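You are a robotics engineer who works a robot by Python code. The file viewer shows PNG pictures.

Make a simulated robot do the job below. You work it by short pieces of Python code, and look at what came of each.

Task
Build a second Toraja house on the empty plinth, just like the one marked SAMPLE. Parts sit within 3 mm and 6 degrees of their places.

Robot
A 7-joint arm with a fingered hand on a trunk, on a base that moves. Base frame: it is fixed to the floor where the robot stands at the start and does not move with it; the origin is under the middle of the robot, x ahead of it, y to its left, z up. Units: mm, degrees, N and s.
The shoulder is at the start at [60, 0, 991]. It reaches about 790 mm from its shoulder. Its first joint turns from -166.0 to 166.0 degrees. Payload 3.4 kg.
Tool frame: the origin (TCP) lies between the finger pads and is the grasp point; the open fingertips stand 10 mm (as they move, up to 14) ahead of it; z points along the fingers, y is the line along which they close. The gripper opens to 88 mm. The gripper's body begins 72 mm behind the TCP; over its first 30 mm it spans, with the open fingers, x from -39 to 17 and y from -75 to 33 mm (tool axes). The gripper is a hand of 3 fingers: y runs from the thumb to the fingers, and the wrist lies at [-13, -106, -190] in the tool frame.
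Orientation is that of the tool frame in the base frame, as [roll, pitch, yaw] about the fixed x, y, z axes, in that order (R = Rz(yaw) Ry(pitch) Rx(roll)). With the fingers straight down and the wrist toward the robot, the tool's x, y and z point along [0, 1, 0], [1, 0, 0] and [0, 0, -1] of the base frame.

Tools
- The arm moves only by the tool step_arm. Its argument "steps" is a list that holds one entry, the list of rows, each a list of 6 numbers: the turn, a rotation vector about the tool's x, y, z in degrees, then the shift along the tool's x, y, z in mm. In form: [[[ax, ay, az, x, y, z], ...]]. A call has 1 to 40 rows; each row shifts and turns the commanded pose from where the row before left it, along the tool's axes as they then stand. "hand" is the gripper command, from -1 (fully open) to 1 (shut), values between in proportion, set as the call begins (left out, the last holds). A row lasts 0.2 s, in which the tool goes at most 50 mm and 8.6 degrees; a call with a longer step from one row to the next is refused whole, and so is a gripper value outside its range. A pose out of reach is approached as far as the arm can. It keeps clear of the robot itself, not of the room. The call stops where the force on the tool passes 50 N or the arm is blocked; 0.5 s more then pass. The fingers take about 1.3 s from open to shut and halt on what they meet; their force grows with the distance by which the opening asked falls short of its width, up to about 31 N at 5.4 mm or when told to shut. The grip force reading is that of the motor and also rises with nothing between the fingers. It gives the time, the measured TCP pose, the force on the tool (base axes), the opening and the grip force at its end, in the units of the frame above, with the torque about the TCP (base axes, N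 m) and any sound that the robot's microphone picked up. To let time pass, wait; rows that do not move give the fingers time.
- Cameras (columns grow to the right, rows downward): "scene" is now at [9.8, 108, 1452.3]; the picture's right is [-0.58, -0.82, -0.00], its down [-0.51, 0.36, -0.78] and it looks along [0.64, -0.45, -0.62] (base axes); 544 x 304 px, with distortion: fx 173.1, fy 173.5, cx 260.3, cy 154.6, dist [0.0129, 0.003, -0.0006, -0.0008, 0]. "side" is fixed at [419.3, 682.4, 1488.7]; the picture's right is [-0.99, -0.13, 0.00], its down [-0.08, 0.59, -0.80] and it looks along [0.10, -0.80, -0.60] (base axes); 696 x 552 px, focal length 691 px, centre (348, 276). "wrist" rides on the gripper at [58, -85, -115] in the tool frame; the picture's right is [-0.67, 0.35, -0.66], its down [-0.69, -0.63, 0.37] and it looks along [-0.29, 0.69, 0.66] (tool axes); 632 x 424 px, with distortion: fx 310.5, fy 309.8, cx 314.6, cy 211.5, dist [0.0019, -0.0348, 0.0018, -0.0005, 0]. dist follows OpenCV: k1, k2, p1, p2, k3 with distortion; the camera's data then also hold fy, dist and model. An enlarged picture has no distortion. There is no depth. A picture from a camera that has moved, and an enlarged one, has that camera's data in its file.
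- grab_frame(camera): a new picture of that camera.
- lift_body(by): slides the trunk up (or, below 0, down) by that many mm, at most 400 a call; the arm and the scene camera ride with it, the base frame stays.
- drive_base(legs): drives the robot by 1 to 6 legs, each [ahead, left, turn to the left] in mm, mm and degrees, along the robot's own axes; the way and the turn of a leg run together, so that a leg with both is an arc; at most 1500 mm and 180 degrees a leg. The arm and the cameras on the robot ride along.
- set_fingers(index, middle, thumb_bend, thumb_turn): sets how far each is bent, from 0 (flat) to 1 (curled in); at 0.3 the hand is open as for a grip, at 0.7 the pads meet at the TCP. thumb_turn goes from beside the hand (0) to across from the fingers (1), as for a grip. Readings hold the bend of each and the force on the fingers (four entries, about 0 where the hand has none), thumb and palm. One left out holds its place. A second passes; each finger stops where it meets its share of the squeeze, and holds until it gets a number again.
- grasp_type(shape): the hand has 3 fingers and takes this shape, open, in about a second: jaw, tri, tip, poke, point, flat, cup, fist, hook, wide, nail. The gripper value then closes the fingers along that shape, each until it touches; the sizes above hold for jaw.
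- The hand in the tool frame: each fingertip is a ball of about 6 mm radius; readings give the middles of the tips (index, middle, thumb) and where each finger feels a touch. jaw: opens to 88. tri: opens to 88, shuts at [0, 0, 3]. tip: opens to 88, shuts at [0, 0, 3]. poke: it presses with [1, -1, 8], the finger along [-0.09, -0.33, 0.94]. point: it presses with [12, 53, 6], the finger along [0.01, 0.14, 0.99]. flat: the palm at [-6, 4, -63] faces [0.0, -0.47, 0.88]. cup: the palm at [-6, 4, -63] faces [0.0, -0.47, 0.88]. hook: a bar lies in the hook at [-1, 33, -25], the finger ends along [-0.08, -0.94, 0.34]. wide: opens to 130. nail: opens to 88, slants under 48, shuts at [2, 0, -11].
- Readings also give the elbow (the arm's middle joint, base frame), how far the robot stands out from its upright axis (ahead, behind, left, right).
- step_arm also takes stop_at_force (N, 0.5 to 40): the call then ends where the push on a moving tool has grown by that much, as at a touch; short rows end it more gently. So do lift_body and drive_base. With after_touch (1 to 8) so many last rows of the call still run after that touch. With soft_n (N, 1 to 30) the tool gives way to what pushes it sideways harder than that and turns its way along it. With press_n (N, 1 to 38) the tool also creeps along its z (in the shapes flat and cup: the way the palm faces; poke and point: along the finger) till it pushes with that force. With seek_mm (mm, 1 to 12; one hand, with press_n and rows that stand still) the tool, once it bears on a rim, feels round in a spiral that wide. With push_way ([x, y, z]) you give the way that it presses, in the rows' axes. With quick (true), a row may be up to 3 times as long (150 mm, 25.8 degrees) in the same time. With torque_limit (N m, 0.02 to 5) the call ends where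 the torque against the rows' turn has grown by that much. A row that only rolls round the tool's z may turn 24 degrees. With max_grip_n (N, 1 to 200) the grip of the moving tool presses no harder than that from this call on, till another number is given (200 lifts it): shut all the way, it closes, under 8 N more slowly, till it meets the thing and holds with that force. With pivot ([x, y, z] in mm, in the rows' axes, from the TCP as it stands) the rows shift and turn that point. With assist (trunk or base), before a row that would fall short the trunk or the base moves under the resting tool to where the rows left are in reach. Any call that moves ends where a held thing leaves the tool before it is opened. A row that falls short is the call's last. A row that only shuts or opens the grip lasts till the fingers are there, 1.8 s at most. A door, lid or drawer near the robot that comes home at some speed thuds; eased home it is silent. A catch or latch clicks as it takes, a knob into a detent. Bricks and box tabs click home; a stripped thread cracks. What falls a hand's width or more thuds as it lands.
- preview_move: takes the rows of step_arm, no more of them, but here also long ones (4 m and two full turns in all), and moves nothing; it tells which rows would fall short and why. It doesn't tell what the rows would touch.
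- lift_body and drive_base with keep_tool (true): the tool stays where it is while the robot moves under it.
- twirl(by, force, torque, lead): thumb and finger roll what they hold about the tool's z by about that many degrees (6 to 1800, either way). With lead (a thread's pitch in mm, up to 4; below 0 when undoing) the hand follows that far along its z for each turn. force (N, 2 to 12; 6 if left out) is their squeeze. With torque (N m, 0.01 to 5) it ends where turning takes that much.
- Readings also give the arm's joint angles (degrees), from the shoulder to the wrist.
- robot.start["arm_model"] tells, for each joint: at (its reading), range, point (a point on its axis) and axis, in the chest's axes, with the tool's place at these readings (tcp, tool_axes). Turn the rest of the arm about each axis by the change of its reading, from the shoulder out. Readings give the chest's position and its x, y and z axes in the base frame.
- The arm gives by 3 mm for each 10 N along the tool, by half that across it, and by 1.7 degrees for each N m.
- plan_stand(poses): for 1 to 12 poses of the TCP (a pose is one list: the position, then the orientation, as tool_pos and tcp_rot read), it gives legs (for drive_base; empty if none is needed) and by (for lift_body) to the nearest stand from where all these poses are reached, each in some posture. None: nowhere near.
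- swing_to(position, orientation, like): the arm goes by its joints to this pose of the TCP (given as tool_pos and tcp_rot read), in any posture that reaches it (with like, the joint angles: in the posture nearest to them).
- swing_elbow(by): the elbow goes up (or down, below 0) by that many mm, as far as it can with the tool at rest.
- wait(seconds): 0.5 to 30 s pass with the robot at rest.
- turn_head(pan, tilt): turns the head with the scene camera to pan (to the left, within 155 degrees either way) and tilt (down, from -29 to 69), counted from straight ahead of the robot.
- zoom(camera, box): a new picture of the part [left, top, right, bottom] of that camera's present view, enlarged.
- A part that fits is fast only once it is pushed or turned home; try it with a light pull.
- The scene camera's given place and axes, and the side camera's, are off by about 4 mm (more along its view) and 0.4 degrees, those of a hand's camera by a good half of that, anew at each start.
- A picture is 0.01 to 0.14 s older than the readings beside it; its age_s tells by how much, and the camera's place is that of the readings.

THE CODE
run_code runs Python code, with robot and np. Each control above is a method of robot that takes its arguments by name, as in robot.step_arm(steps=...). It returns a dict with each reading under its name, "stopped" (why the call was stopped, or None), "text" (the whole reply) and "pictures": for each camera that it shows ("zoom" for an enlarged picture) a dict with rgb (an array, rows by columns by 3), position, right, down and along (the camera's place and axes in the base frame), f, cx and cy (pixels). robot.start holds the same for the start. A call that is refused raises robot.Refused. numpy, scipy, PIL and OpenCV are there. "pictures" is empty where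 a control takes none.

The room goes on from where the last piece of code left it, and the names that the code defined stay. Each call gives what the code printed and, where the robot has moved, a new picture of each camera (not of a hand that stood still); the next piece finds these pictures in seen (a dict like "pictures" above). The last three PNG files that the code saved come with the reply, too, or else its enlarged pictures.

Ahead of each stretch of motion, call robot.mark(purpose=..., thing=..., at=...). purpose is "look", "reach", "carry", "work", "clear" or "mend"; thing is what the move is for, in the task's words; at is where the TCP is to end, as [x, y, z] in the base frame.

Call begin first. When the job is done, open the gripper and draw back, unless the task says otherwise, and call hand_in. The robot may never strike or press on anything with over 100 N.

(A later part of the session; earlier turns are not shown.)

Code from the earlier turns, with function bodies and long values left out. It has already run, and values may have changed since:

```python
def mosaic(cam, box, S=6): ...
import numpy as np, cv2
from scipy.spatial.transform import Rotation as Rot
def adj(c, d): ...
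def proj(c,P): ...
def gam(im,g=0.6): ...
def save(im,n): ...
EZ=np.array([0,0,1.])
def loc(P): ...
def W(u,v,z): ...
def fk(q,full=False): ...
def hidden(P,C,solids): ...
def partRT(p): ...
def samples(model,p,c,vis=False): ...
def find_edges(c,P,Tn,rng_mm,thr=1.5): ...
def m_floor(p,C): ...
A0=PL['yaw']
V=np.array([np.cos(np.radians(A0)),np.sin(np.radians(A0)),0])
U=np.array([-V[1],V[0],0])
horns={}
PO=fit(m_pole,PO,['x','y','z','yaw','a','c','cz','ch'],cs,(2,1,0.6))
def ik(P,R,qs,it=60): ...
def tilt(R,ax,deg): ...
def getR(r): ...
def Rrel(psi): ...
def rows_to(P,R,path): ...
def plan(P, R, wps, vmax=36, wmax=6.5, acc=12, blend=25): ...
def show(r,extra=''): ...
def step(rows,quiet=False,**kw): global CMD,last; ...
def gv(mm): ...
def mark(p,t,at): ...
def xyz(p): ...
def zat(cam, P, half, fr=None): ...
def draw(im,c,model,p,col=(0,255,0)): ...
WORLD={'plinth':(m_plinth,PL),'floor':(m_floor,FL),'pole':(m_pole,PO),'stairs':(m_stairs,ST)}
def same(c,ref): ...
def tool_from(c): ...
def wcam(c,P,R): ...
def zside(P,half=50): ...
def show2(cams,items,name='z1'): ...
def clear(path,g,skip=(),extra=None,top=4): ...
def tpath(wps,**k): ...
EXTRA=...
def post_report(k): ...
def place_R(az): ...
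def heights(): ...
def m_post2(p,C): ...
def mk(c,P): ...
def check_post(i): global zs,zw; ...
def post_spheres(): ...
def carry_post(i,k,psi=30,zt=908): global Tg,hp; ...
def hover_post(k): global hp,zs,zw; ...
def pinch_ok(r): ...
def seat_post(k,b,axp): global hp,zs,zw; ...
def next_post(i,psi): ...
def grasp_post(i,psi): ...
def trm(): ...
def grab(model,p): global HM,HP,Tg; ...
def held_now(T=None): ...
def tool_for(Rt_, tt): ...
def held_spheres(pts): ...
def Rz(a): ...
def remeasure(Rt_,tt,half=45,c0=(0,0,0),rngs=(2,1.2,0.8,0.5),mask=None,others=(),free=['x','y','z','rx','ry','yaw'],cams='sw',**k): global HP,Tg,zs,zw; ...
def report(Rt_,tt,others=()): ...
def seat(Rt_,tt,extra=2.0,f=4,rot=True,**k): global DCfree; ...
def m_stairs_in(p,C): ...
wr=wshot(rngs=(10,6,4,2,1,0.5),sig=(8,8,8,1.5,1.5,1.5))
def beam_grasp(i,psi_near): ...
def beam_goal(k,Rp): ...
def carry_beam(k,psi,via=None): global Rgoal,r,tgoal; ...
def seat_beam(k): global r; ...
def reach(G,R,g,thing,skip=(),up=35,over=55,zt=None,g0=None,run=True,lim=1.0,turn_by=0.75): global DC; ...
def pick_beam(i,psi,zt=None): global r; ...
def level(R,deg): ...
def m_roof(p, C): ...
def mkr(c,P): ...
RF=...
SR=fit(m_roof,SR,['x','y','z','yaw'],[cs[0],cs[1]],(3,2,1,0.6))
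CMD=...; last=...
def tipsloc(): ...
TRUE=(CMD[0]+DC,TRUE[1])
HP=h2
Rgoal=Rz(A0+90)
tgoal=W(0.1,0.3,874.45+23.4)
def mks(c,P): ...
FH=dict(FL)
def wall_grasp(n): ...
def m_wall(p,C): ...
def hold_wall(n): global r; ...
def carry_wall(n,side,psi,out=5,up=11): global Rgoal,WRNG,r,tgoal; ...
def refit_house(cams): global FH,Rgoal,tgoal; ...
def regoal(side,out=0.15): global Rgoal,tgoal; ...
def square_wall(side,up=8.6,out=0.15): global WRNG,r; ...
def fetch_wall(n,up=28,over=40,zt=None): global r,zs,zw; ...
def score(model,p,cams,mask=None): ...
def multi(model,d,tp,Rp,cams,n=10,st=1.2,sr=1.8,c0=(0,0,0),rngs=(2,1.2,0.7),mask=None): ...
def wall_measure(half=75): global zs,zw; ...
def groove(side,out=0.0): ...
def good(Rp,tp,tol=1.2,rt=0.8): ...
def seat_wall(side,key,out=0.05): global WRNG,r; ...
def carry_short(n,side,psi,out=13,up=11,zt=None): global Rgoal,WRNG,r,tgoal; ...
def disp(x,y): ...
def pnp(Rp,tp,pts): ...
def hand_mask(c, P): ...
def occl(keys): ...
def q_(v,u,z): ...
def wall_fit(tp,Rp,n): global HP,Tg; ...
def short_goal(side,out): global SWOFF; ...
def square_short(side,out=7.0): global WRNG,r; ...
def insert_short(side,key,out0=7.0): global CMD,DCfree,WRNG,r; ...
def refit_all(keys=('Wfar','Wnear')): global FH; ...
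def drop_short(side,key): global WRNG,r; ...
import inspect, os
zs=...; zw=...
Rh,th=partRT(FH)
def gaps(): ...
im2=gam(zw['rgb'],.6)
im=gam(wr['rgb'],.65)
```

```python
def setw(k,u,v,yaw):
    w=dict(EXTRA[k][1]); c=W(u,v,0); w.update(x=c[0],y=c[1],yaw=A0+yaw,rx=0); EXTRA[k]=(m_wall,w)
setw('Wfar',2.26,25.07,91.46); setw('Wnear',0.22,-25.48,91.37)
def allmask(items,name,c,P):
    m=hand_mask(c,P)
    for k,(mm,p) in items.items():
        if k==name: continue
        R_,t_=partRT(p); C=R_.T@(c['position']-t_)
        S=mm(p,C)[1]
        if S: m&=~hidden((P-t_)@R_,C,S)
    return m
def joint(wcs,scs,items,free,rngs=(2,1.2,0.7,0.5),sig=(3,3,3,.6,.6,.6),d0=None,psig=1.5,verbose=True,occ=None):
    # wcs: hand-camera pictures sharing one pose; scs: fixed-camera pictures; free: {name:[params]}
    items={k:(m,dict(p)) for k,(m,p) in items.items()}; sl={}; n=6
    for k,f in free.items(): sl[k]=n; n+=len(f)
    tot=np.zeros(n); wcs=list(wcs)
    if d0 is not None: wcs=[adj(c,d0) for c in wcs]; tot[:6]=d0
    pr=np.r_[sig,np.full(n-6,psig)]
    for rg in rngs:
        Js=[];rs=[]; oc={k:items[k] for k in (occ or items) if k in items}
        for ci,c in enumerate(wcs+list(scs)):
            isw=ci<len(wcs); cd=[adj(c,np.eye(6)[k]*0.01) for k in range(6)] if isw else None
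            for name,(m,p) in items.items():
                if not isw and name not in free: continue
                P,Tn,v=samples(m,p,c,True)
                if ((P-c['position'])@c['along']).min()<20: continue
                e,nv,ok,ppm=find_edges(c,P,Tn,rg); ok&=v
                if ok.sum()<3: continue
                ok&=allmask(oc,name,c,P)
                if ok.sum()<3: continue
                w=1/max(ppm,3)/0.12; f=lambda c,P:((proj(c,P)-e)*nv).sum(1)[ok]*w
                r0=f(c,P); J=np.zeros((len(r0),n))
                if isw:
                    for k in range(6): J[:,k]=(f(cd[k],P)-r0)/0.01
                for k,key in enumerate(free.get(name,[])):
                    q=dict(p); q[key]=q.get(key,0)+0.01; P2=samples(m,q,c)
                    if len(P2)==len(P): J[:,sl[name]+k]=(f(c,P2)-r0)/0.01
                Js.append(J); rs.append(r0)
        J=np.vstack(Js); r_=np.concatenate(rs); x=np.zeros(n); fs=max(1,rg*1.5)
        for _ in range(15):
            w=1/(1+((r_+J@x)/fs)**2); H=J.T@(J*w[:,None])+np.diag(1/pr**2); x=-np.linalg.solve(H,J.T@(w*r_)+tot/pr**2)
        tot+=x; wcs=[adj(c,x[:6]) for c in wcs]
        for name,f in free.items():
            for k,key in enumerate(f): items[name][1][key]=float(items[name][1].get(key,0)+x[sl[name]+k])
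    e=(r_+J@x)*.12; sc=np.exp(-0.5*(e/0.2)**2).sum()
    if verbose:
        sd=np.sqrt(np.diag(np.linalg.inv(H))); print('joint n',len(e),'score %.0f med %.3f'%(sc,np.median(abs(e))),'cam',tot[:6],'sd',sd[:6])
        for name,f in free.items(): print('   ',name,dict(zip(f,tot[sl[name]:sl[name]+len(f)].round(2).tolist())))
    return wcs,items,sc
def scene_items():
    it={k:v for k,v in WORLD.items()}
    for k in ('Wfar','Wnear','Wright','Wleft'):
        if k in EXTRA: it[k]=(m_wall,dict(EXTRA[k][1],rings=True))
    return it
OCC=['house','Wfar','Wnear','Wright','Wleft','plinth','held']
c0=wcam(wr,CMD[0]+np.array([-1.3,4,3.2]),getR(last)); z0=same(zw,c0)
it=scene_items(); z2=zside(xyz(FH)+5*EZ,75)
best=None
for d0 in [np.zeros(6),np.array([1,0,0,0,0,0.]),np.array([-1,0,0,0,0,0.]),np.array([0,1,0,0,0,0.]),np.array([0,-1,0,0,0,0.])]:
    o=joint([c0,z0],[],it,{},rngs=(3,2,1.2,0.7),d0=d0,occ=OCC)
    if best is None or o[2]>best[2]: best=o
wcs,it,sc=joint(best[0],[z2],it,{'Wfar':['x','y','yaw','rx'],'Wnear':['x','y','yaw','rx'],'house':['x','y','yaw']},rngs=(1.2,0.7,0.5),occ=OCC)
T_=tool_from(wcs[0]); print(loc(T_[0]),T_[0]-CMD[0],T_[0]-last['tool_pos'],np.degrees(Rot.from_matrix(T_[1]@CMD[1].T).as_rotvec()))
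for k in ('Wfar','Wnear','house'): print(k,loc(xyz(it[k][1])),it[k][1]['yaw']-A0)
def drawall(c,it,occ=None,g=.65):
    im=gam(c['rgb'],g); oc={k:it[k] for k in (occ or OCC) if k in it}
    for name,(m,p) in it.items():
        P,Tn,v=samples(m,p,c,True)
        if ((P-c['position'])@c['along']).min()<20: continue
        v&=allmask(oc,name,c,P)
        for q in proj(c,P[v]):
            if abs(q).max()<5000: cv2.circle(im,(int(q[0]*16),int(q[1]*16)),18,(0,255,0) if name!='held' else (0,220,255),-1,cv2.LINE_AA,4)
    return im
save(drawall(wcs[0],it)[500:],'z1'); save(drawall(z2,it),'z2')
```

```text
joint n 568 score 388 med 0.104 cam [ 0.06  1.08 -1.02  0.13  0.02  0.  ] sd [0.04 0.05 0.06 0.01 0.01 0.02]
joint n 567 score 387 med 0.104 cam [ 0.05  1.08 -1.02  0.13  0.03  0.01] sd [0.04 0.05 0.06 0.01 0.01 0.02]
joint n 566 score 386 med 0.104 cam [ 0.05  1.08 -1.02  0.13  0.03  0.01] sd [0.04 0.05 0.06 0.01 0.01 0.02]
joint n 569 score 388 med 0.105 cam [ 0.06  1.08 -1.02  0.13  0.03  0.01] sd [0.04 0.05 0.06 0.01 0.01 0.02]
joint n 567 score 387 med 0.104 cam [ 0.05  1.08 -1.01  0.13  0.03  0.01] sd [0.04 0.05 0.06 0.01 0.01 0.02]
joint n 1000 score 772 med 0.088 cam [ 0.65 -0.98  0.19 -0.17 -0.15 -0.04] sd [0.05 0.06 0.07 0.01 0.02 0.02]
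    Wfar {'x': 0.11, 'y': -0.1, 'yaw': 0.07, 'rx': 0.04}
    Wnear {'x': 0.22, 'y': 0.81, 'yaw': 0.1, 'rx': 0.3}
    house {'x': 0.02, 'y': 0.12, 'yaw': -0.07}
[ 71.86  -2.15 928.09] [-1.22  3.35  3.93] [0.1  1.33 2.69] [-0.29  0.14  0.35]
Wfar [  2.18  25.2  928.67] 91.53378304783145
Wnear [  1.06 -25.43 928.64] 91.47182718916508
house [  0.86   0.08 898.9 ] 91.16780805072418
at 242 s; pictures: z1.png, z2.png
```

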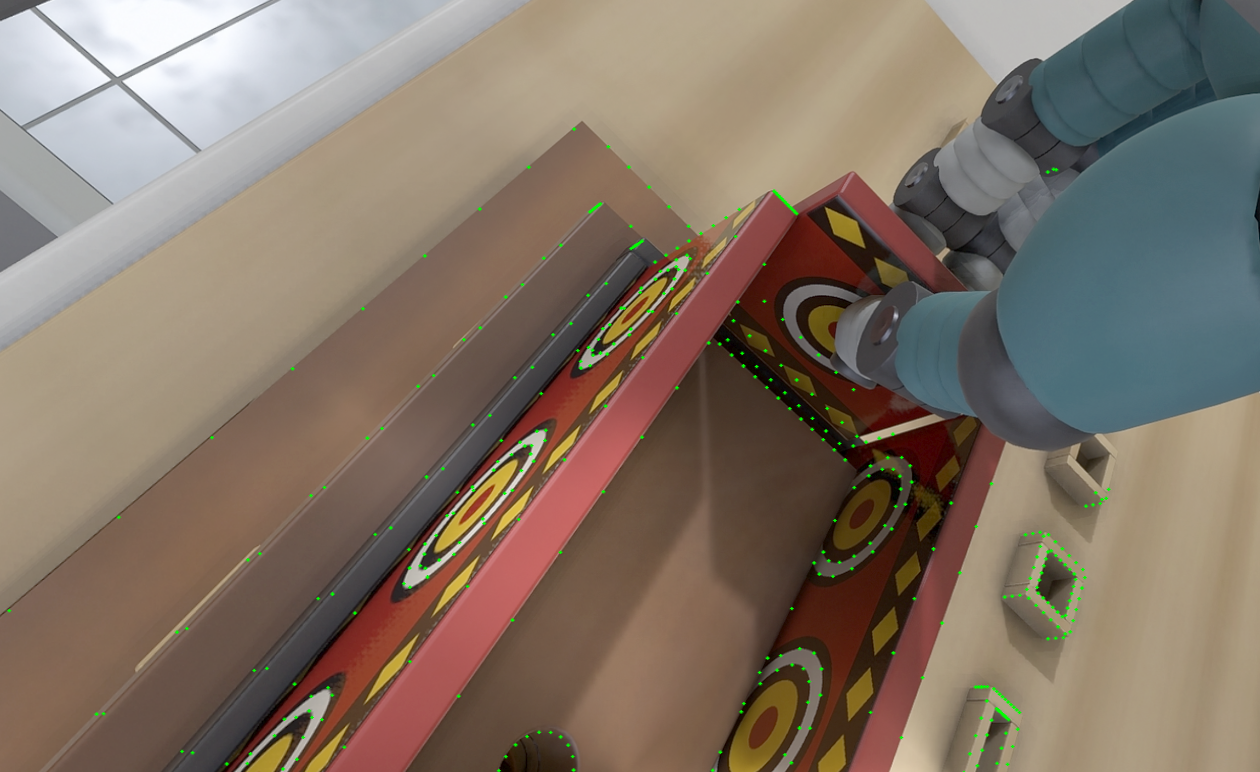

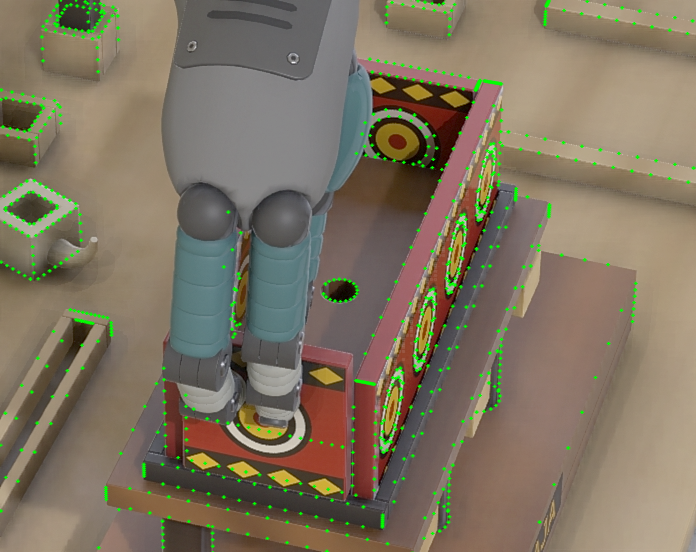

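```python
for k in ('Wfar','Wnear'): EXTRA[k]=(m_wall,dict(it[k][1],rings=False))
FH=it['house'][1]; WORLD['house']=(m_floor,FH)
wr=wcs[0]; zw=wcs[1]; Told=TRUE; TRUE=tool_from(wr); DC=TRUE[0]-CMD[0]
def wshot(items=None,box=[0,0,420,424],S=3,verbose=True,rngs=(3,2,1.2,0.7,0.5),held=True,**k):
    global DC,TRUE,wr
    w=mosaic('wrist',box,S); c=wcam(w,CMD[0]+DC,getR(last)); TRUE=tool_from(c)
    o=joint([c],[],scene_items(),{},rngs=rngs,occ=OCC,verbose=verbose,**k); wr=o[0][0]
    TRUE=tool_from(wr); DC=TRUE[0]-CMD[0]
    print('true loc',loc(TRUE[0]),'-reading',TRUE[0]-last['tool_pos'],'-cmd',DC,'rot-cmd',np.degrees(Rot.from_matrix(TRUE[1]@CMD[1].T).as_rotvec()),'score %.0f'%o[2])
    return wr
short_goal('left',7.3)
Rp,tp=held_now(); WRNG=(1.2,0.8); Rp,tp=wall_fit(tp,Rp,10); gaps()
```

```text
gap 44.77 offset 0.55
scores [118, 117, 115, 115, 112, 112, 110, 91, 88, 83]
x=0.94(0.04) y=0.74(0.06) z=-1.59(0.04) rx=-1.86(0.11) ry=1.08(0.07) yaw=0.17(0.25) | n 161 med 0.11 in 0.85
part-target: u -0.66 v -0.55 z 8.99 | rot about u 0.23 v -0.49 z 0.55 | fingers [5.3, 3.6, 0.1, 0.0, 8.8, 0.1]
gaps far top/bot, near top/bot [1.3, 1.46, 0.2, 0.24]
at 242 s; pictures: z1.png
```

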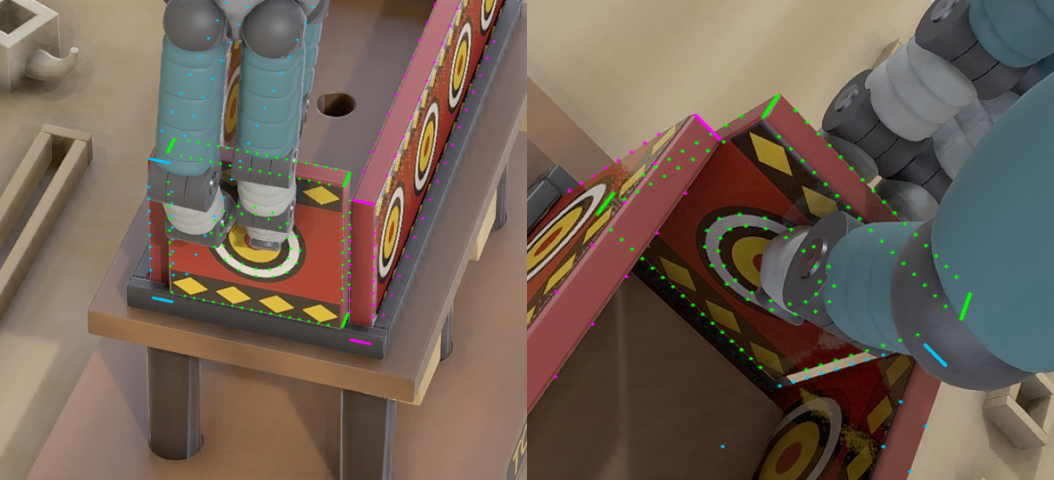

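```python
DCfree=DC.copy(); path=[]
for out,up in ((6.7,8.8),(6.0,8.8),(4.0,8.7),(1.7,8.6),(0,8.5)):
    regoal('left',out); path.append(tool_for(Rgoal,tgoal+EZ*up))
regoal('left',0); e0=np.array(last['tool_pos'])-CMD[0]
mark('carry','short wall',tool_for(Rgoal,tgoal)[0])
r=step(rows_to(*CMD,path),stop_at_force=3)
if r['stopped']: CMD=(np.array(r['tool_pos'])-e0,CMD[1])
WRNG=(1.2,0.8); Rp,tp=wall_measure(); gaps()
```

```text
t 243.1 pos [500.7, 35.2, 923.9] loc [ 63.26  -0.13 923.9 ] rot [176.5, 0.4, 172.3] F [-0.1, 0.3, 0.2] gap 1.6 grip 9.9 stop: None err [-0.37  1.11  0.23] [-0.02  0.22  0.57]
   > touch: [[5.3, 2.8, 3.4], [-8.7, 3.1, 2.7], [0.2, -3.3, 3.1]]
   > joints allow a turn about the tool's z of: [240.0, -110.0]
true loc [ 65.67  -1.67 927.09] -reading [-1.03  2.67  3.19] -cmd [-1.4   3.78  3.42] rot-cmd [-0.24  0.3   0.43] score 332
scores [100, 100, 98]
x=0.38(0.03) y=0.18(0.07) z=-0.49(0.04) rx=-0.47(0.13) ry=0.92(0.08) yaw=0.44(0.20) | n 137 med 0.09 in 0.83
part-target: u 0.39 v -0.44 z 8.09 | rot about u -0.66 v -0.06 z 0.47 | fingers [5.2, 3.8, 0.0, 0.0, 8.8, 0.0]
gaps far top/bot, near top/bot [1.22, 0.68, 0.31, 1.05]
at 243 s; pictures: scene, wrist, side, z1.png
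```

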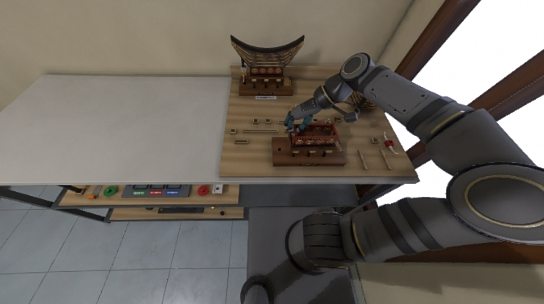

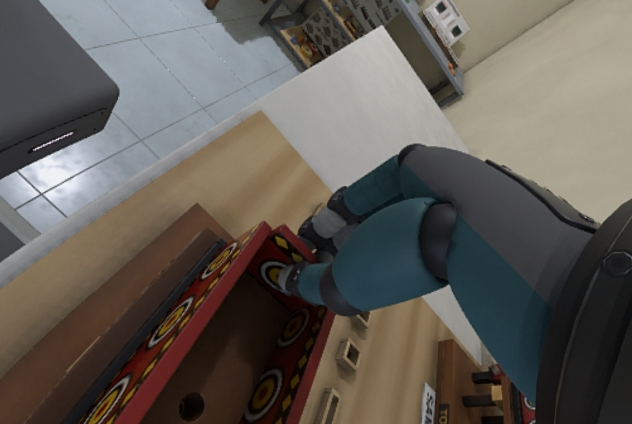

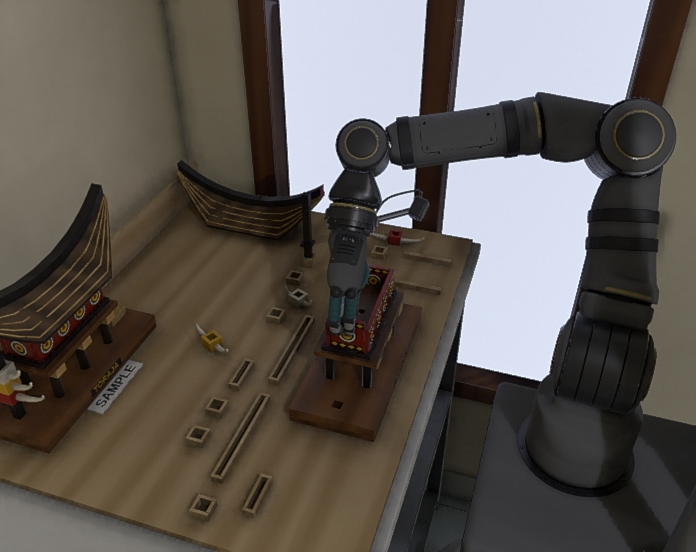

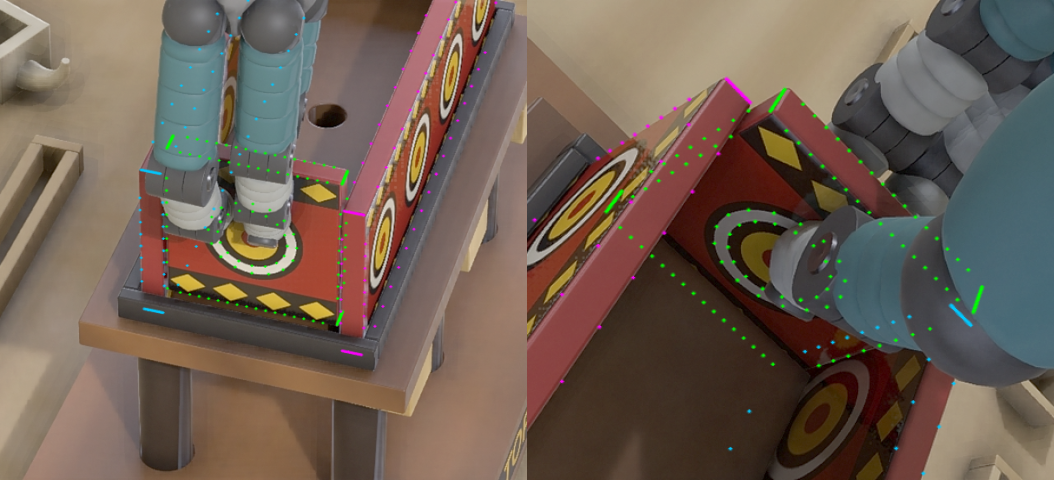

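```python
tgoal=tgoal+0.2*U-0.2*V
print(drop_short('left','Wleft')); gaps()
```

```text
t 244.8 went down 7.9 of 9.885668502920158 F [0.3, 0.0, 3.5] fingers [5.4, 4.0, 0.1, 0.0, 9.6, 0.0] stop:  []
true loc [ 66.02  -1.3  918.59] -reading [-0.3   2.73  2.59] -cmd [-1.17  4.28  4.81] rot-cmd [-0.18  0.27  0.42] score 309
scores [83, 80, 80]
x=-0.18(0.03) y=0.02(0.08) z=-0.20(0.04) rx=0.09(0.19) ry=-0.74(0.09) yaw=0.35(0.28) | n 99 med 0.05 in 0.94
part-target: u 0.72 v 0.48 z -0.03 | rot about u 0.15 v -0.67 z 0.75 | fingers [5.4, 4.0, 0.1, 0.0, 9.6, 0.0]
True
gaps far top/bot, near top/bot [0.46, 0.56, 1.06, 1.17]
at 245 s; pictures: scene, wrist, side, z1.png
```

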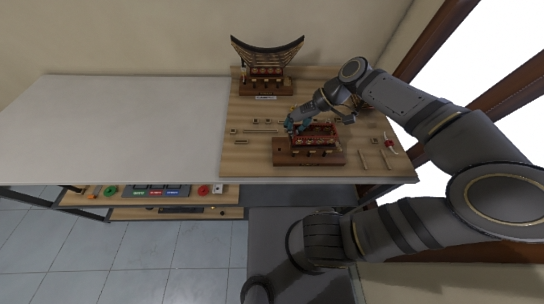

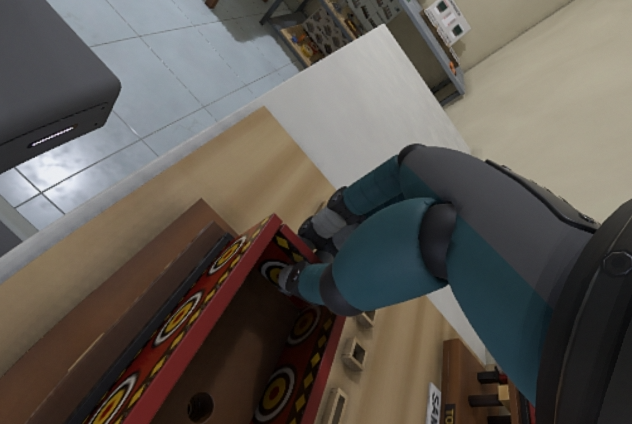

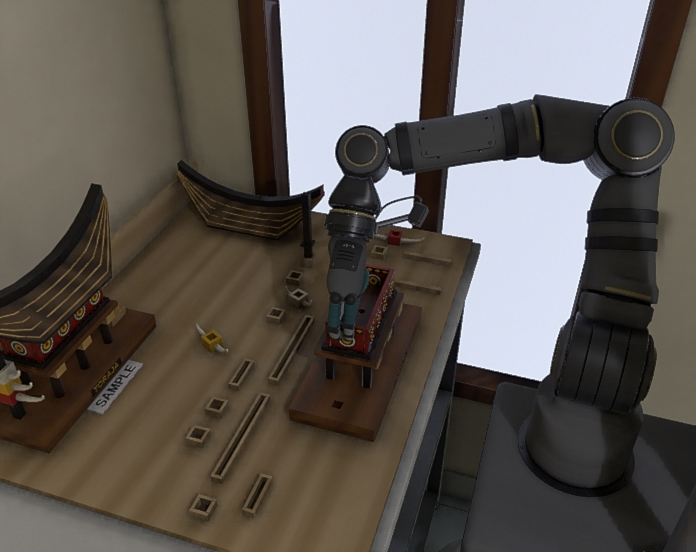

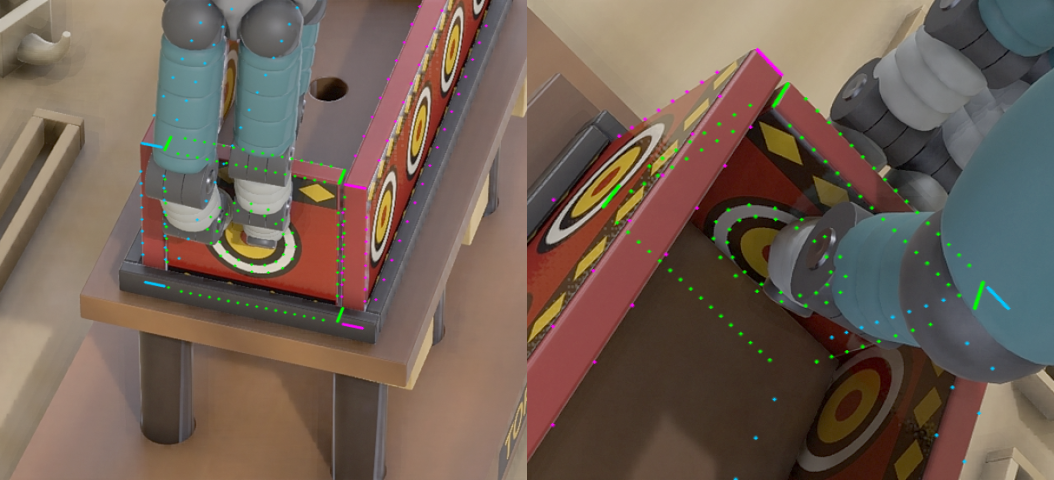

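```python
print({k:round(float(v),2) for k,v in PO.items()},PO['yaw']-A0); print(WORLD['stpole'][1],loc(xyz(WORLD['stpole'][1])))
for k in horns: print(k,{a:round(float(b),2) for a,b in horns[k].items()},loc(xyz(horns[k])))
print(last['text'])
ims=[]
for P,h in [(xyz(PO)-70*EZ,85),(xyz(horns['red']),55),(xyz(horns['yellow']),45),(xyz(horns['white']),45),(W(144+101.6,378,885),75)]:
    c=zside(P,h); ims.append(gam(c['rgb'],.6))
c=zat('scene',W(144+101.6,378,885),60); ims.append(cv2.resize(gam(c['rgb'],.6)[:,80:80+383],(696,552)))
save(np.vstack([np.hstack(ims[:3]),np.hstack(ims[3:])]),'z1')
```

```text
{'x': 604.75, 'y': -265.19, 'z': 933.93, 'yaw': -11.45, 'a': 11.62, 'c': 19.47, 'cz': 92.62, 'ch': 6.11, 'L': 140.5, 'ch2': -0.0} -0.20318932623662533
{'x': 604.5671297449534, 'y': -265.19438465954624, 'z': 813.3527133867924, 'yaw': -11.210547727662739, 'l': 20.551486409981013, 'w': 20.185674894813584, 'h': 17, 't': 3.277469573519} [-211.11  160.33  813.35]
red {'x': 462.01, 'y': -351.8, 'z': 813.63, 'yaw': -7.61, 'l': 21.79, 'w': 21.99, 'h': 17.81, 'sq': 12.92} [-323.86   37.41  813.63]
yellow {'x': 710.28, 'y': -43.28, 'z': 813.27, 'yaw': -39.47, 'l': 21.98, 'w': 22.03, 'h': 17.72, 'sq': 12.72} [ 27.17 220.73 813.27]
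white {'x': 602.04, 'y': -157.93, 'z': 813.4, 'yaw': -33.72, 'l': 22.04, 'w': 22.04, 'h': 17.84, 'sq': 12.67} [-106.4   136.93  813.4 ]
t: 244.8
tool_pos: [500.4, 35.4, 916.0]
tcp_rot: [176.6, 0.4, 172.1]
force: [0.3, 0.0, 3.5]
ft_torque: [-0.02, -0.03, -0.01]
finger_gap: 1.6
finger_force: 10.2
shape: jaw
bend: [0.7, 0.69, 0.69, 1.0]
finger forces: [5.4, 4.0, 0.1, 0.0, 9.6, 0.0]
fingertips: [[5.0, 6.8, 3.2], [-9.4, 6.8, 2.8], [0.4, -7.1, 1.6]]
touch: [[4.8, 3.5, 4.0], [-8.8, 3.0, 2.8], [-0.9, -3.1, 2.8]]
joint angles: [-86.2, -37.7, -77.9, 111.9, 3.6, 71.9, -85.2]
elbow: [185.9, -102.1, 1124.8]
joints allow a turn about the tool's z of: [240.0, -110.0]
trunk travel left (down, up): [-390.0, 200.0]
robot x, y, heading: [138.6, 71.3, -11.2]
stands out: [424.0, 266.0, 272.0, 276.0]
chest position: [134.8, 66.7, 917.0]
chest axes: [[0.9801, -0.1984, 0.0006], [0.1984, 0.9801, -0.0002], [-0.0006, 0.0003, 1.0]]
head pan, tilt: [0.0, 58.0]
at 245 s; pictures: none, as the robot has not moved
```

View /workdir/runs/start0/z1.png

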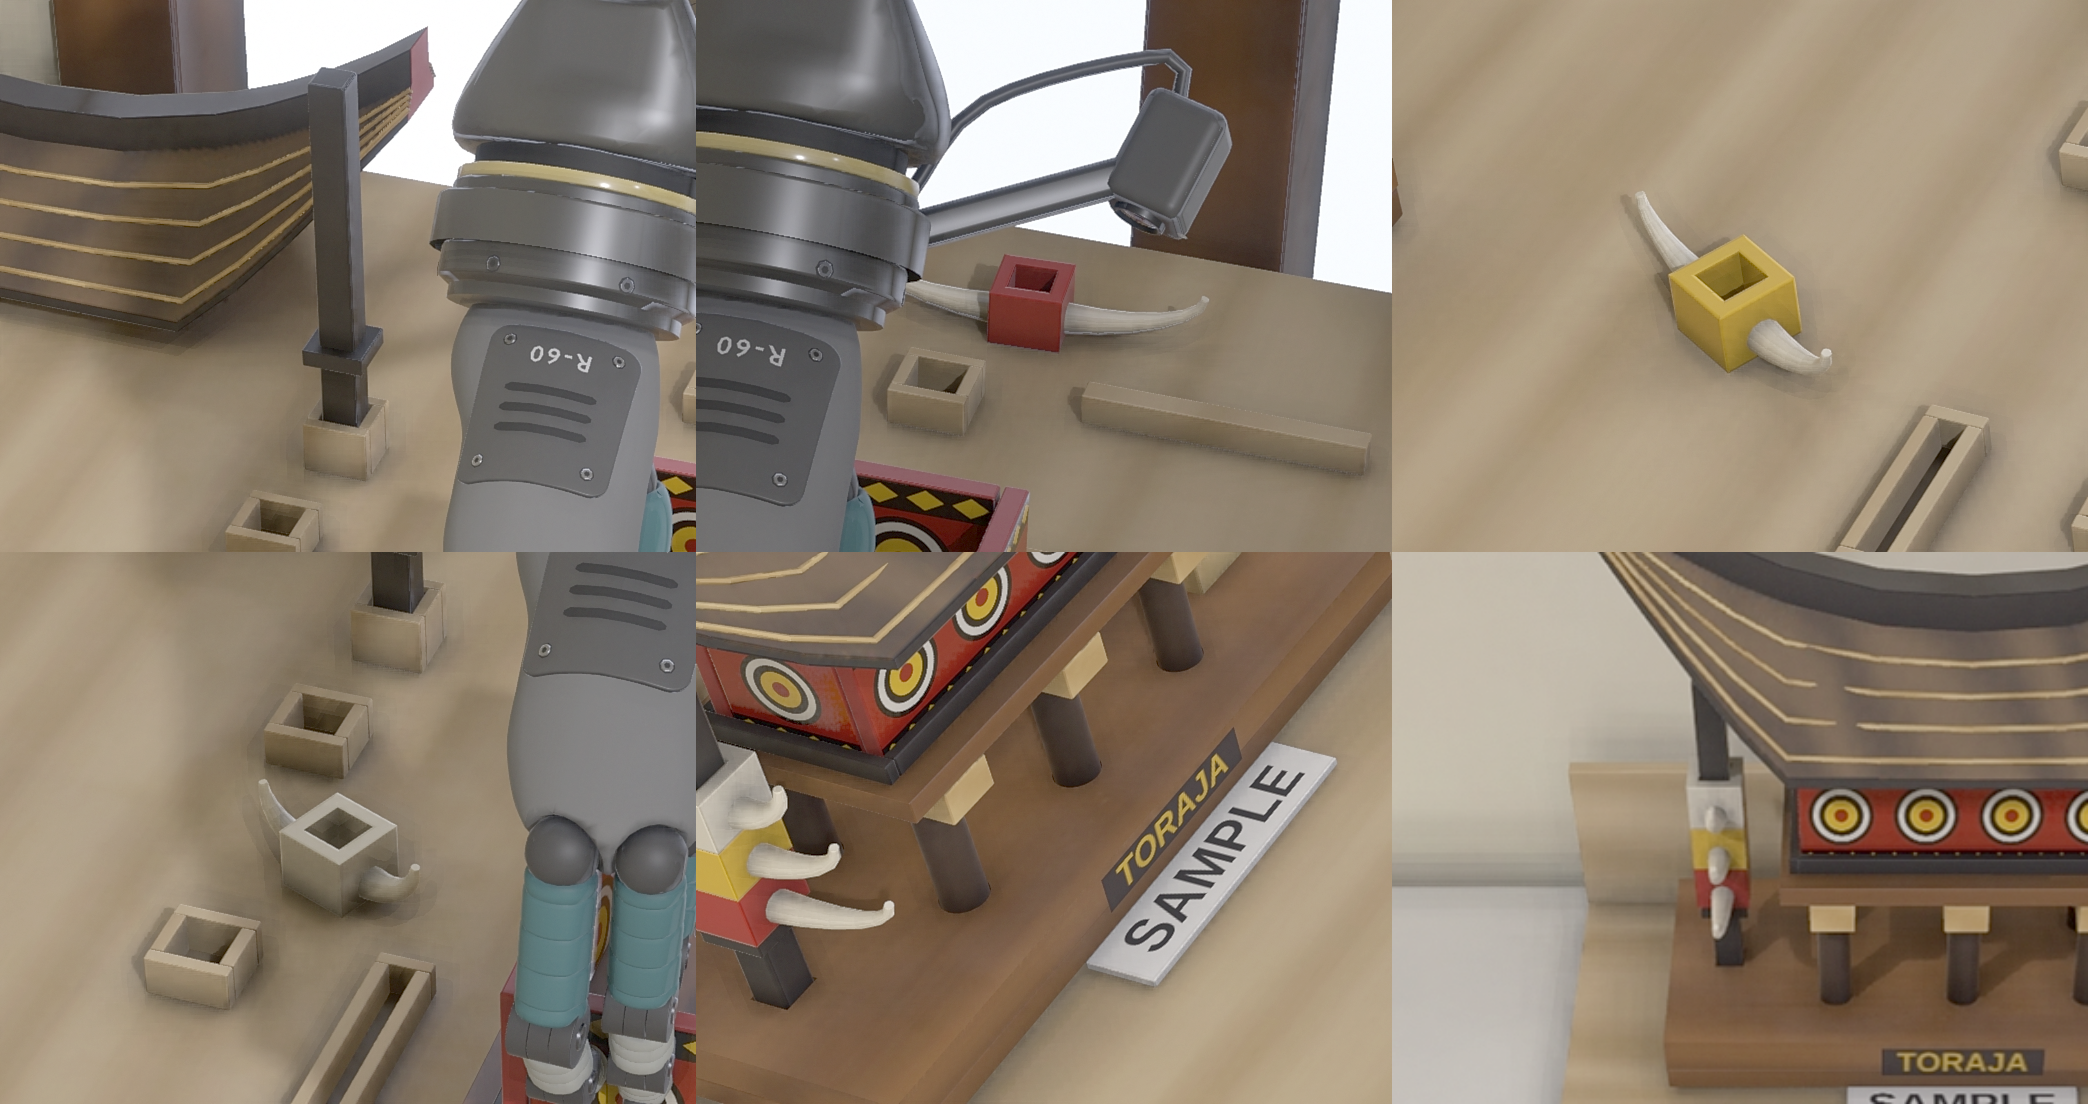

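```python
def Rlean(psi,a): return tilt(Rrel(psi),1,a)
for a in (30,-30):
    R=Rlean(-90,a); print(a,'tool z in u,v,z',R[:,2]@U,R[:,2]@V,R[2,2],'pole dir in tool',R.T@EZ)
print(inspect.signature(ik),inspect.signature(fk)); print({k:(round(float(v),2) if np.isscalar(v) else v) for k,v in RF.items()},loc(xyz(RF)))
print({k:(round(float(v),2) if np.isscalar(v) else v) for k,v in SR.items()},loc(xyz(SR)))
for j in robot.start['arm_model']['joints'] if isinstance(robot.start['arm_model'],dict) and 'joints' in robot.start['arm_model'] else [robot.start['arm_model']]: print(j)
for k in ('table','window','backwall','sample','sampleroof','samplewalls'): print(k,loc(xyz(EXTRA[k][1])),{a:round(float(b),1) for a,b in EXTRA[k][1].items() if a in 'lwh'})
s=open('lib.py').read(); print(s[-1500:])
```

```text
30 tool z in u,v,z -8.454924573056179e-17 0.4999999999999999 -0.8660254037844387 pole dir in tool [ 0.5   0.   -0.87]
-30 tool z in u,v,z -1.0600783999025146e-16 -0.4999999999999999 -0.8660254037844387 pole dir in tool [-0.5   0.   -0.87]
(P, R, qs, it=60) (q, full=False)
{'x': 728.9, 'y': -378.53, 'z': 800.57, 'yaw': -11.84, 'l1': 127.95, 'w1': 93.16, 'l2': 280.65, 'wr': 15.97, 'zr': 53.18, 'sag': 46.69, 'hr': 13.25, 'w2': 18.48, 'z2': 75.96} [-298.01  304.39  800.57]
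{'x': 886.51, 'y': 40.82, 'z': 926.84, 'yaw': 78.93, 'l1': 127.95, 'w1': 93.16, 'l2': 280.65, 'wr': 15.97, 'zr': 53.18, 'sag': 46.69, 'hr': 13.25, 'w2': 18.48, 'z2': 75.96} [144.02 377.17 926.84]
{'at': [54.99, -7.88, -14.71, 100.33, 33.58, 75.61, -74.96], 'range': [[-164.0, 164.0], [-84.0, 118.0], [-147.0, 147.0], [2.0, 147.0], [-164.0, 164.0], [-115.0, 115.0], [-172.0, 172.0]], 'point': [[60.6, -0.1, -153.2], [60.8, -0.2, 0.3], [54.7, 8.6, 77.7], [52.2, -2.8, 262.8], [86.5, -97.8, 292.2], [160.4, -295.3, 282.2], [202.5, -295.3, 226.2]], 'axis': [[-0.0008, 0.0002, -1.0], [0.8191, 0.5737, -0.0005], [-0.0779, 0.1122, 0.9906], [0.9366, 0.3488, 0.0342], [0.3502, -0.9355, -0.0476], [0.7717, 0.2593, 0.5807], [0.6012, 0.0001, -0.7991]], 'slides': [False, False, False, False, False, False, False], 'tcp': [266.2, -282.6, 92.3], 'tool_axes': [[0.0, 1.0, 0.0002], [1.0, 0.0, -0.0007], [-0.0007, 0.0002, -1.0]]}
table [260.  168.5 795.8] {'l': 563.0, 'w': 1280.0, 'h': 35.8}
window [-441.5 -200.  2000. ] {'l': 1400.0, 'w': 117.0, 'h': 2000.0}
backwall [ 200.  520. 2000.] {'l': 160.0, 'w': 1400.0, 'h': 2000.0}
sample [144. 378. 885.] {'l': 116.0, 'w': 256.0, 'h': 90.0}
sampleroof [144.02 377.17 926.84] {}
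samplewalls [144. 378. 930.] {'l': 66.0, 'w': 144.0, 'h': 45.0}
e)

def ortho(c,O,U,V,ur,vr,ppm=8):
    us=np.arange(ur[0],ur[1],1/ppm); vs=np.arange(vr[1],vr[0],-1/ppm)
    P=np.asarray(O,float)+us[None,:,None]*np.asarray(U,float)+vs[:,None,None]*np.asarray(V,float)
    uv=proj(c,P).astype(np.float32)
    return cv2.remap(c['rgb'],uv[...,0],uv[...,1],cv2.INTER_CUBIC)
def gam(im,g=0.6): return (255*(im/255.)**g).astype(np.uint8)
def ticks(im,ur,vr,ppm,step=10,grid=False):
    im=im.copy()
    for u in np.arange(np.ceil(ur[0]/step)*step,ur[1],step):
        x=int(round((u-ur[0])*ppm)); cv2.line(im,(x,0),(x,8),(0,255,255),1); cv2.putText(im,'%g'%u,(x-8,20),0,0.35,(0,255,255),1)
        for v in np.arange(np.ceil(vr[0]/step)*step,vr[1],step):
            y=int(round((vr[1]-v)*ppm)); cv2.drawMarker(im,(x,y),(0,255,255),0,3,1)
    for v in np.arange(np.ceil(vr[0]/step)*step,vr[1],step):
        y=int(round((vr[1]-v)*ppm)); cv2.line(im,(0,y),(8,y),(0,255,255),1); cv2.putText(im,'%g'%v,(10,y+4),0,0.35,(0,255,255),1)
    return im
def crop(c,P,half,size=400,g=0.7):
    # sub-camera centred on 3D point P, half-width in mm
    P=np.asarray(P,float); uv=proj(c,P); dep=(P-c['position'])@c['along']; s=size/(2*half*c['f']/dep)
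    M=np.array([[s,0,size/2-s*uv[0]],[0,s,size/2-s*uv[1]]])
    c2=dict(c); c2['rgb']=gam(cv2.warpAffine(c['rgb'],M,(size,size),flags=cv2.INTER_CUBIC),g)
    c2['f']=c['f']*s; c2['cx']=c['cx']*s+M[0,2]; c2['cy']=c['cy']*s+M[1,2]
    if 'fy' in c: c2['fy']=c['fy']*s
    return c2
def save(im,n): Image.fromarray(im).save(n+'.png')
at 245 s; pictures: none, as the robot has not moved
```

```python
AM=robot.start['arm_model']; Q0=np.array(AM['at']); PT=np.array(AM['point']); AX=np.array(AM['axis']); AX/=np.linalg.norm(AX,axis=1)[:,None]; RG=np.array(AM['range'])
TCP0=np.array(AM['tcp']); TA0=np.array(AM['tool_axes']).T
def fk2(q,ch):
    R=ch[1].copy(); t=ch[0].copy(); pts=[]; axs=[]
    for i in range(7):
        pts.append(t+R@PT[i]); axs.append(R@AX[i]); Ri=Rot.from_rotvec(np.radians(q[i]-Q0[i])*AX[i]).as_matrix()
        t=t+R@(PT[i]-Ri@PT[i]); R=R@Ri
    return t+R@TCP0,R@TA0,np.array(pts),np.array(axs)
def chest_now(r=None):
    r=r or last; return np.array(r['chest position'],float),np.array(r['chest axes']).T
def chest_at(u,v,z,h=0):
    R=Rz(A0+h); return W(u,v,z),R
def ik2(P,R,q,ch,it=80):
    q=np.array(q,float)
    for _ in range(it):
        p,Rr,pts,axs=fk2(q,ch); e=np.r_[P-p,Rot.from_matrix(R@Rr.T).as_rotvec()*200]
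        if np.linalg.norm(e)<0.05: break
        J=np.vstack([np.cross(axs,p-pts).T,axs.T*200]); free=np.ones(7)
        for _ in range(2):
            Jf=J*free; dq=Jf.T@np.linalg.solve(Jf@Jf.T+100*np.eye(6),e); dq=np.degrees(dq); dq*=min(1,20/abs(dq).max())
            free=free*~(((q+dq)<RG[:,0])|((q+dq)>RG[:,1]))
        q=np.clip(q+dq,RG[:,0],RG[:,1])
    return q,np.linalg.norm(e)
ch=chest_now(); p,R_,pts,_=fk2(last['joint angles'],ch); print(p,last['tool_pos'],loc(ch[0]),[loc(x).round() for x in pts],loc(np.array(last['elbow'])))
poses={'red':(W(-324,37,810),Rlean(-86,28)),'thr_top':(W(-211,160,952),Rlean(-90,28)),'thr_bot':(W(-211,160,855),Rlean(-90,28)),
 'yel':(W(27,221,810),Rlean(-118.2,20)),'yel2':(W(27,221,810),Rlean(61.8,0)),'wht':(W(-106,137,810),Rlean(-112.5,10)),'pole':(W(-211,160,925),Rrel(0)),'poleset':(W(101.6,0,940),Rrel(0)),
 'roof0':(W(-297,304,851),Rlean(-90,0)),'roof15':(W(-297,304,851),Rlean(-90,15)),'roof25':(W(-297,304,851),Rlean(-90,25)),'roofset':(W(0,0,978),Rlean(0,15))}
rs_=np.random.RandomState(1)
for cu,cz in ((28,991),(-60,991)):
    ch=chest_at(cu,-362,cz); print('stand',cu,cz)
    for k,(P,R) in poses.items():
        sols=[]
        for i in range(14):
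            q,e=ik2(P,R,RG[:,0]+rs_.rand(7)*(RG[:,1]-RG[:,0]),ch,50)
            if e<0.5: sols.append((np.minimum(q-RG[:,0],RG[:,1]-q).min(),q,loc(fk2(q,ch)[2][3])))
        sols.sort(key=lambda a:-a[0]); pts=fk2(q,ch)[2]; wrist=P+R@np.array([-13,-106,-190])
        print(' ',k,'d %.0f'%np.linalg.norm(wrist-pts[1]),len(sols),[(s[1].round().astype(int).tolist(),s[2].round().astype(int).tolist()) for s in sols[:2]])
```

```text
[501.81  35.63 916.56] [500.4, 35.4, 916.0] [  22.78 -365.15  917.  ] [array([  22., -304.,  764.]), array([  23., -304.,  917.]), array([ -25., -308.,  979.]), array([-133., -282., 1128.]), array([-120., -178., 1137.]), array([ -52.,   19., 1100.]), array([  -7.,   17., 1046.])] [-132.81 -282.1  1124.8 ]
stand 28 991
  red d 343 8 [([-6, 45, -60, 121, 126, 25, -54], [19, -103, 1163]), ([34, 26, -15, 121, 1, -11, 50], [-60, -186, 1210])]
  thr_top d 403 9 [([-43, 60, -93, 105, 65, 40, 36], [155, -113, 1123]), ([-28, 23, -56, 105, -17, 25, 92], [58, -183, 1224])]
  thr_bot d 385 11 [([-38, 60, -77, 110, 73, 24, 30], [144, -101, 1115]), ([34, 26, 16, 110, 97, -32, -32], [-44, -177, 1211])]
  yel d 521 5 [([-38, 65, -45, 64, 0, 72, 135], [161, -94, 1081]), ([-24, 57, -18, 64, 155, -75, -32], [116, -82, 1105])]
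code121:20: RuntimeWarning: divide by zero encountered in scalar divide
  Jf=J*free; dq=Jf.T@np.linalg.solve(Jf@Jf.T+100*np.eye(6),e); dq=np.degrees(dq); dq*=min(1,20/abs(dq).max())
  yel2 d 494 8 [([8, 48, -6, 76, 50, 56, -102], [-4, -88, 1141]), ([3, 48, -14, 76, -124, -59, 76], [9, -85, 1140])]
  wht d 437 8 [([-4, 37, -8, 95, -39, 60, 137], [36, -116, 1178]), ([3, 37, 1, 95, 135, -62, -40], [18, -117, 1178])]
  pole d 453 7 [([-17, 68, -93, 90, 104, 83, -76], [66, -60, 1088]), ([-107, -33, -130, 90, -8, 35, -30], [-118, -228, 1197])]
  poleset d 247 7 [([-134, 46, -132, 144, 51, 40, -29], [168, -402, 1189]), ([85, 60, 126, 144, 99, -71, -106], [-185, -256, 1139])]
  roof0 d 633 0 []
  roof15 d 587 0 []
  roof25 d 559 5 [([20, 65, -9, 41, -27, 42, 93], [-61, -67, 1070]), ([28, 65, 13, 41, -52, 46, 100], [-83, -76, 1069])]
  roofset d 272 11 [([-47, -51, -50, 138, 147, -43, -161], [-126, -411, 1173]), ([-93, 44, -135, 138, 71, 72, -64], [191, -286, 1197])]
stand -60 991
  red d 284 6 [([-38, 66, -80, 135, 126, 37, -28], [62, -92, 1093]), ([-24, 34, -62, 135, -28, -17, 103], [-22, -143, 1198])]
  thr_top d 383 11 [([-59, 65, -99, 111, -121, -44, -131], [124, -152, 1105]), ([-58, 74, -103, 111, 68, 51, 44], [131, -140, 1071])]
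  thr_bot d 364 7 [([-41, 34, -55, 116, -32, 18, 125], [23, -161, 1197]), ([-110, -61, -100, 116, -112, 80, 151], [-264, -191, 1114])]
  yel d 549 10 [([-48, 82, -72, 48, 31, 88, 131], [112, -104, 1016]), ([-50, 91, -91, 48, 50, 93, 125], [116, -106, 986])]
  yel2 d 484 9 [([22, 49, 30, 80, 17, 40, -78], [-124, -93, 1138]), ([16, 47, 21, 80, 27, 42, -84], [-107, -93, 1144])]
  wht d 442 4 [([25, 48, 45, 94, 114, -85, -20], [-126, -101, 1148]), ([39, 67, 71, 94, 92, -104, -16], [-188, -90, 1082])]
  pole d 410 9 [([-37, 58, -91, 103, 94, 70, -73], [45, -105, 1131]), ([-4, 18, -33, 103, 46, 35, -57], [-71, -193, 1230])]
  poleset d 282 11 [([-113, 90, -120, 136, 84, 77, -26], [191, -375, 1009]), ([-20, -18, 15, 136, 150, -34, -123], [-68, -348, 1250])]
  roof0 d 608 0 []
  roof15 d 561 8 [([20, 65, 19, 40, -57, 63, 101], [-137, -63, 1070]), ([34, 78, 71, 40, -106, 78, 103], [-176, -69, 1033])]
  roof25 d 530 10 [([24, 56, 18, 59, 116, -49, -62], [-146, -83, 1110]), ([-14, 71, -63, 59, 34, 40, 75], [-28, -50, 1062])]
  roofset d 257 8 [([-67, -53, -45, 142, 127, -47, -127], [-248, -356, 1166]), ([-40, -39, -30, 142, 158, -34, -152], [-163, -396, 1214])]
at 245 s; pictures: none, as the robot has not moved
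```

```python
mark('clear','short wall',CMD[0]+100*EZ)
r=step([[0.]*6],hand=gv(22))
r=robot.lift_body(by=100); last=r; show(r); CMD=(CMD[0]+100*EZ,CMD[1]); DC=DCfree.copy()
print(np.array(r['tool_pos'])-CMD[0],r['chest position'])
def horn_grasp(k,a,zt=811.2):
    h=horns[k]; R=Rlean(h['yaw']-A0-90,a); ex=np.array([np.cos(np.radians(h['yaw'])),np.sin(np.radians(h['yaw'])),0])
    c=(R@np.array([-1.0,0,2.6]))@ex
    return np.array([h['x'],h['y'],zt])-c*ex,R
def hplan(G,R,g,via,over=45,skip=(),extra=None,blend=30):
    Gc=G-DC; wps=[(np.array(p)-DC,R_) for p,R_ in via]+[(Gc+over*EZ,R),(Gc,R)]
    c=clear(tpath(wps,blend=blend),g,skip=skip,extra=extra,top=6)
    rows=rows_to(*CMD,plan(*CMD,wps,blend=blend,wmax=7.8,acc=10))
    pv=robot.preview_move(steps=[rows])['text']; print(len(rows),pv[:600])
    return rows,c,'every row' in pv
G,R=horn_grasp('red',23); print(loc(G))
rows,c,ok=hplan(G,R,34,[(W(-110,5,1005),Rlean(10,8)),(W(-270,25,930),Rlean(-68,20))],over=50)
z2=zside(xyz(FH)+5*EZ,75); save(drawall(z2,scene_items()),'z1')
```

```text
t 246.2 pos [501.0, 36.6, 914.3] loc [ 64.69  -0.11 914.3 ] rot [176.6, 0.5, 172.1] F [0.1, 0.8, 0.1] gap 19.6 grip 0.0 stop: None err [-0.26  2.74  0.52] [-0.14  0.14  0.36]
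   > mean force: [0.28, 0.18, 1.4]
   > joints allow a turn about the tool's z of: [240.0, -110.0]
t 248.0 pos [499.9, 35.5, 1014.2] loc [  63.39   -0.98 1014.2 ] rot [176.6, 0.6, 172.1] F [1.0, -0.4, 0.4] gap 19.7 grip 0.1 stop: None 
[-1.36  1.64  0.42] [135.7, 67.2, 1016.5]
[-323.86   37.31  811.2 ]
clear: table 2.8 (70/71 s29), red 5.7 (70/71 s14), st6 7.9 (70/71 s43), window 11.1 (67/71 s19), redhorn 11.7 (70/71 s14), rail2 19.9 (70/71 s41)
28 every row is in reach
fingertips at the last pose, as now bent (base frame): [[468.0, -371.0, 807.0], [456.0, -369.0, 801.0], [468.0, -337.0, 805.0]]
at 248 s; pictures: scene, wrist, side, z1.png
```

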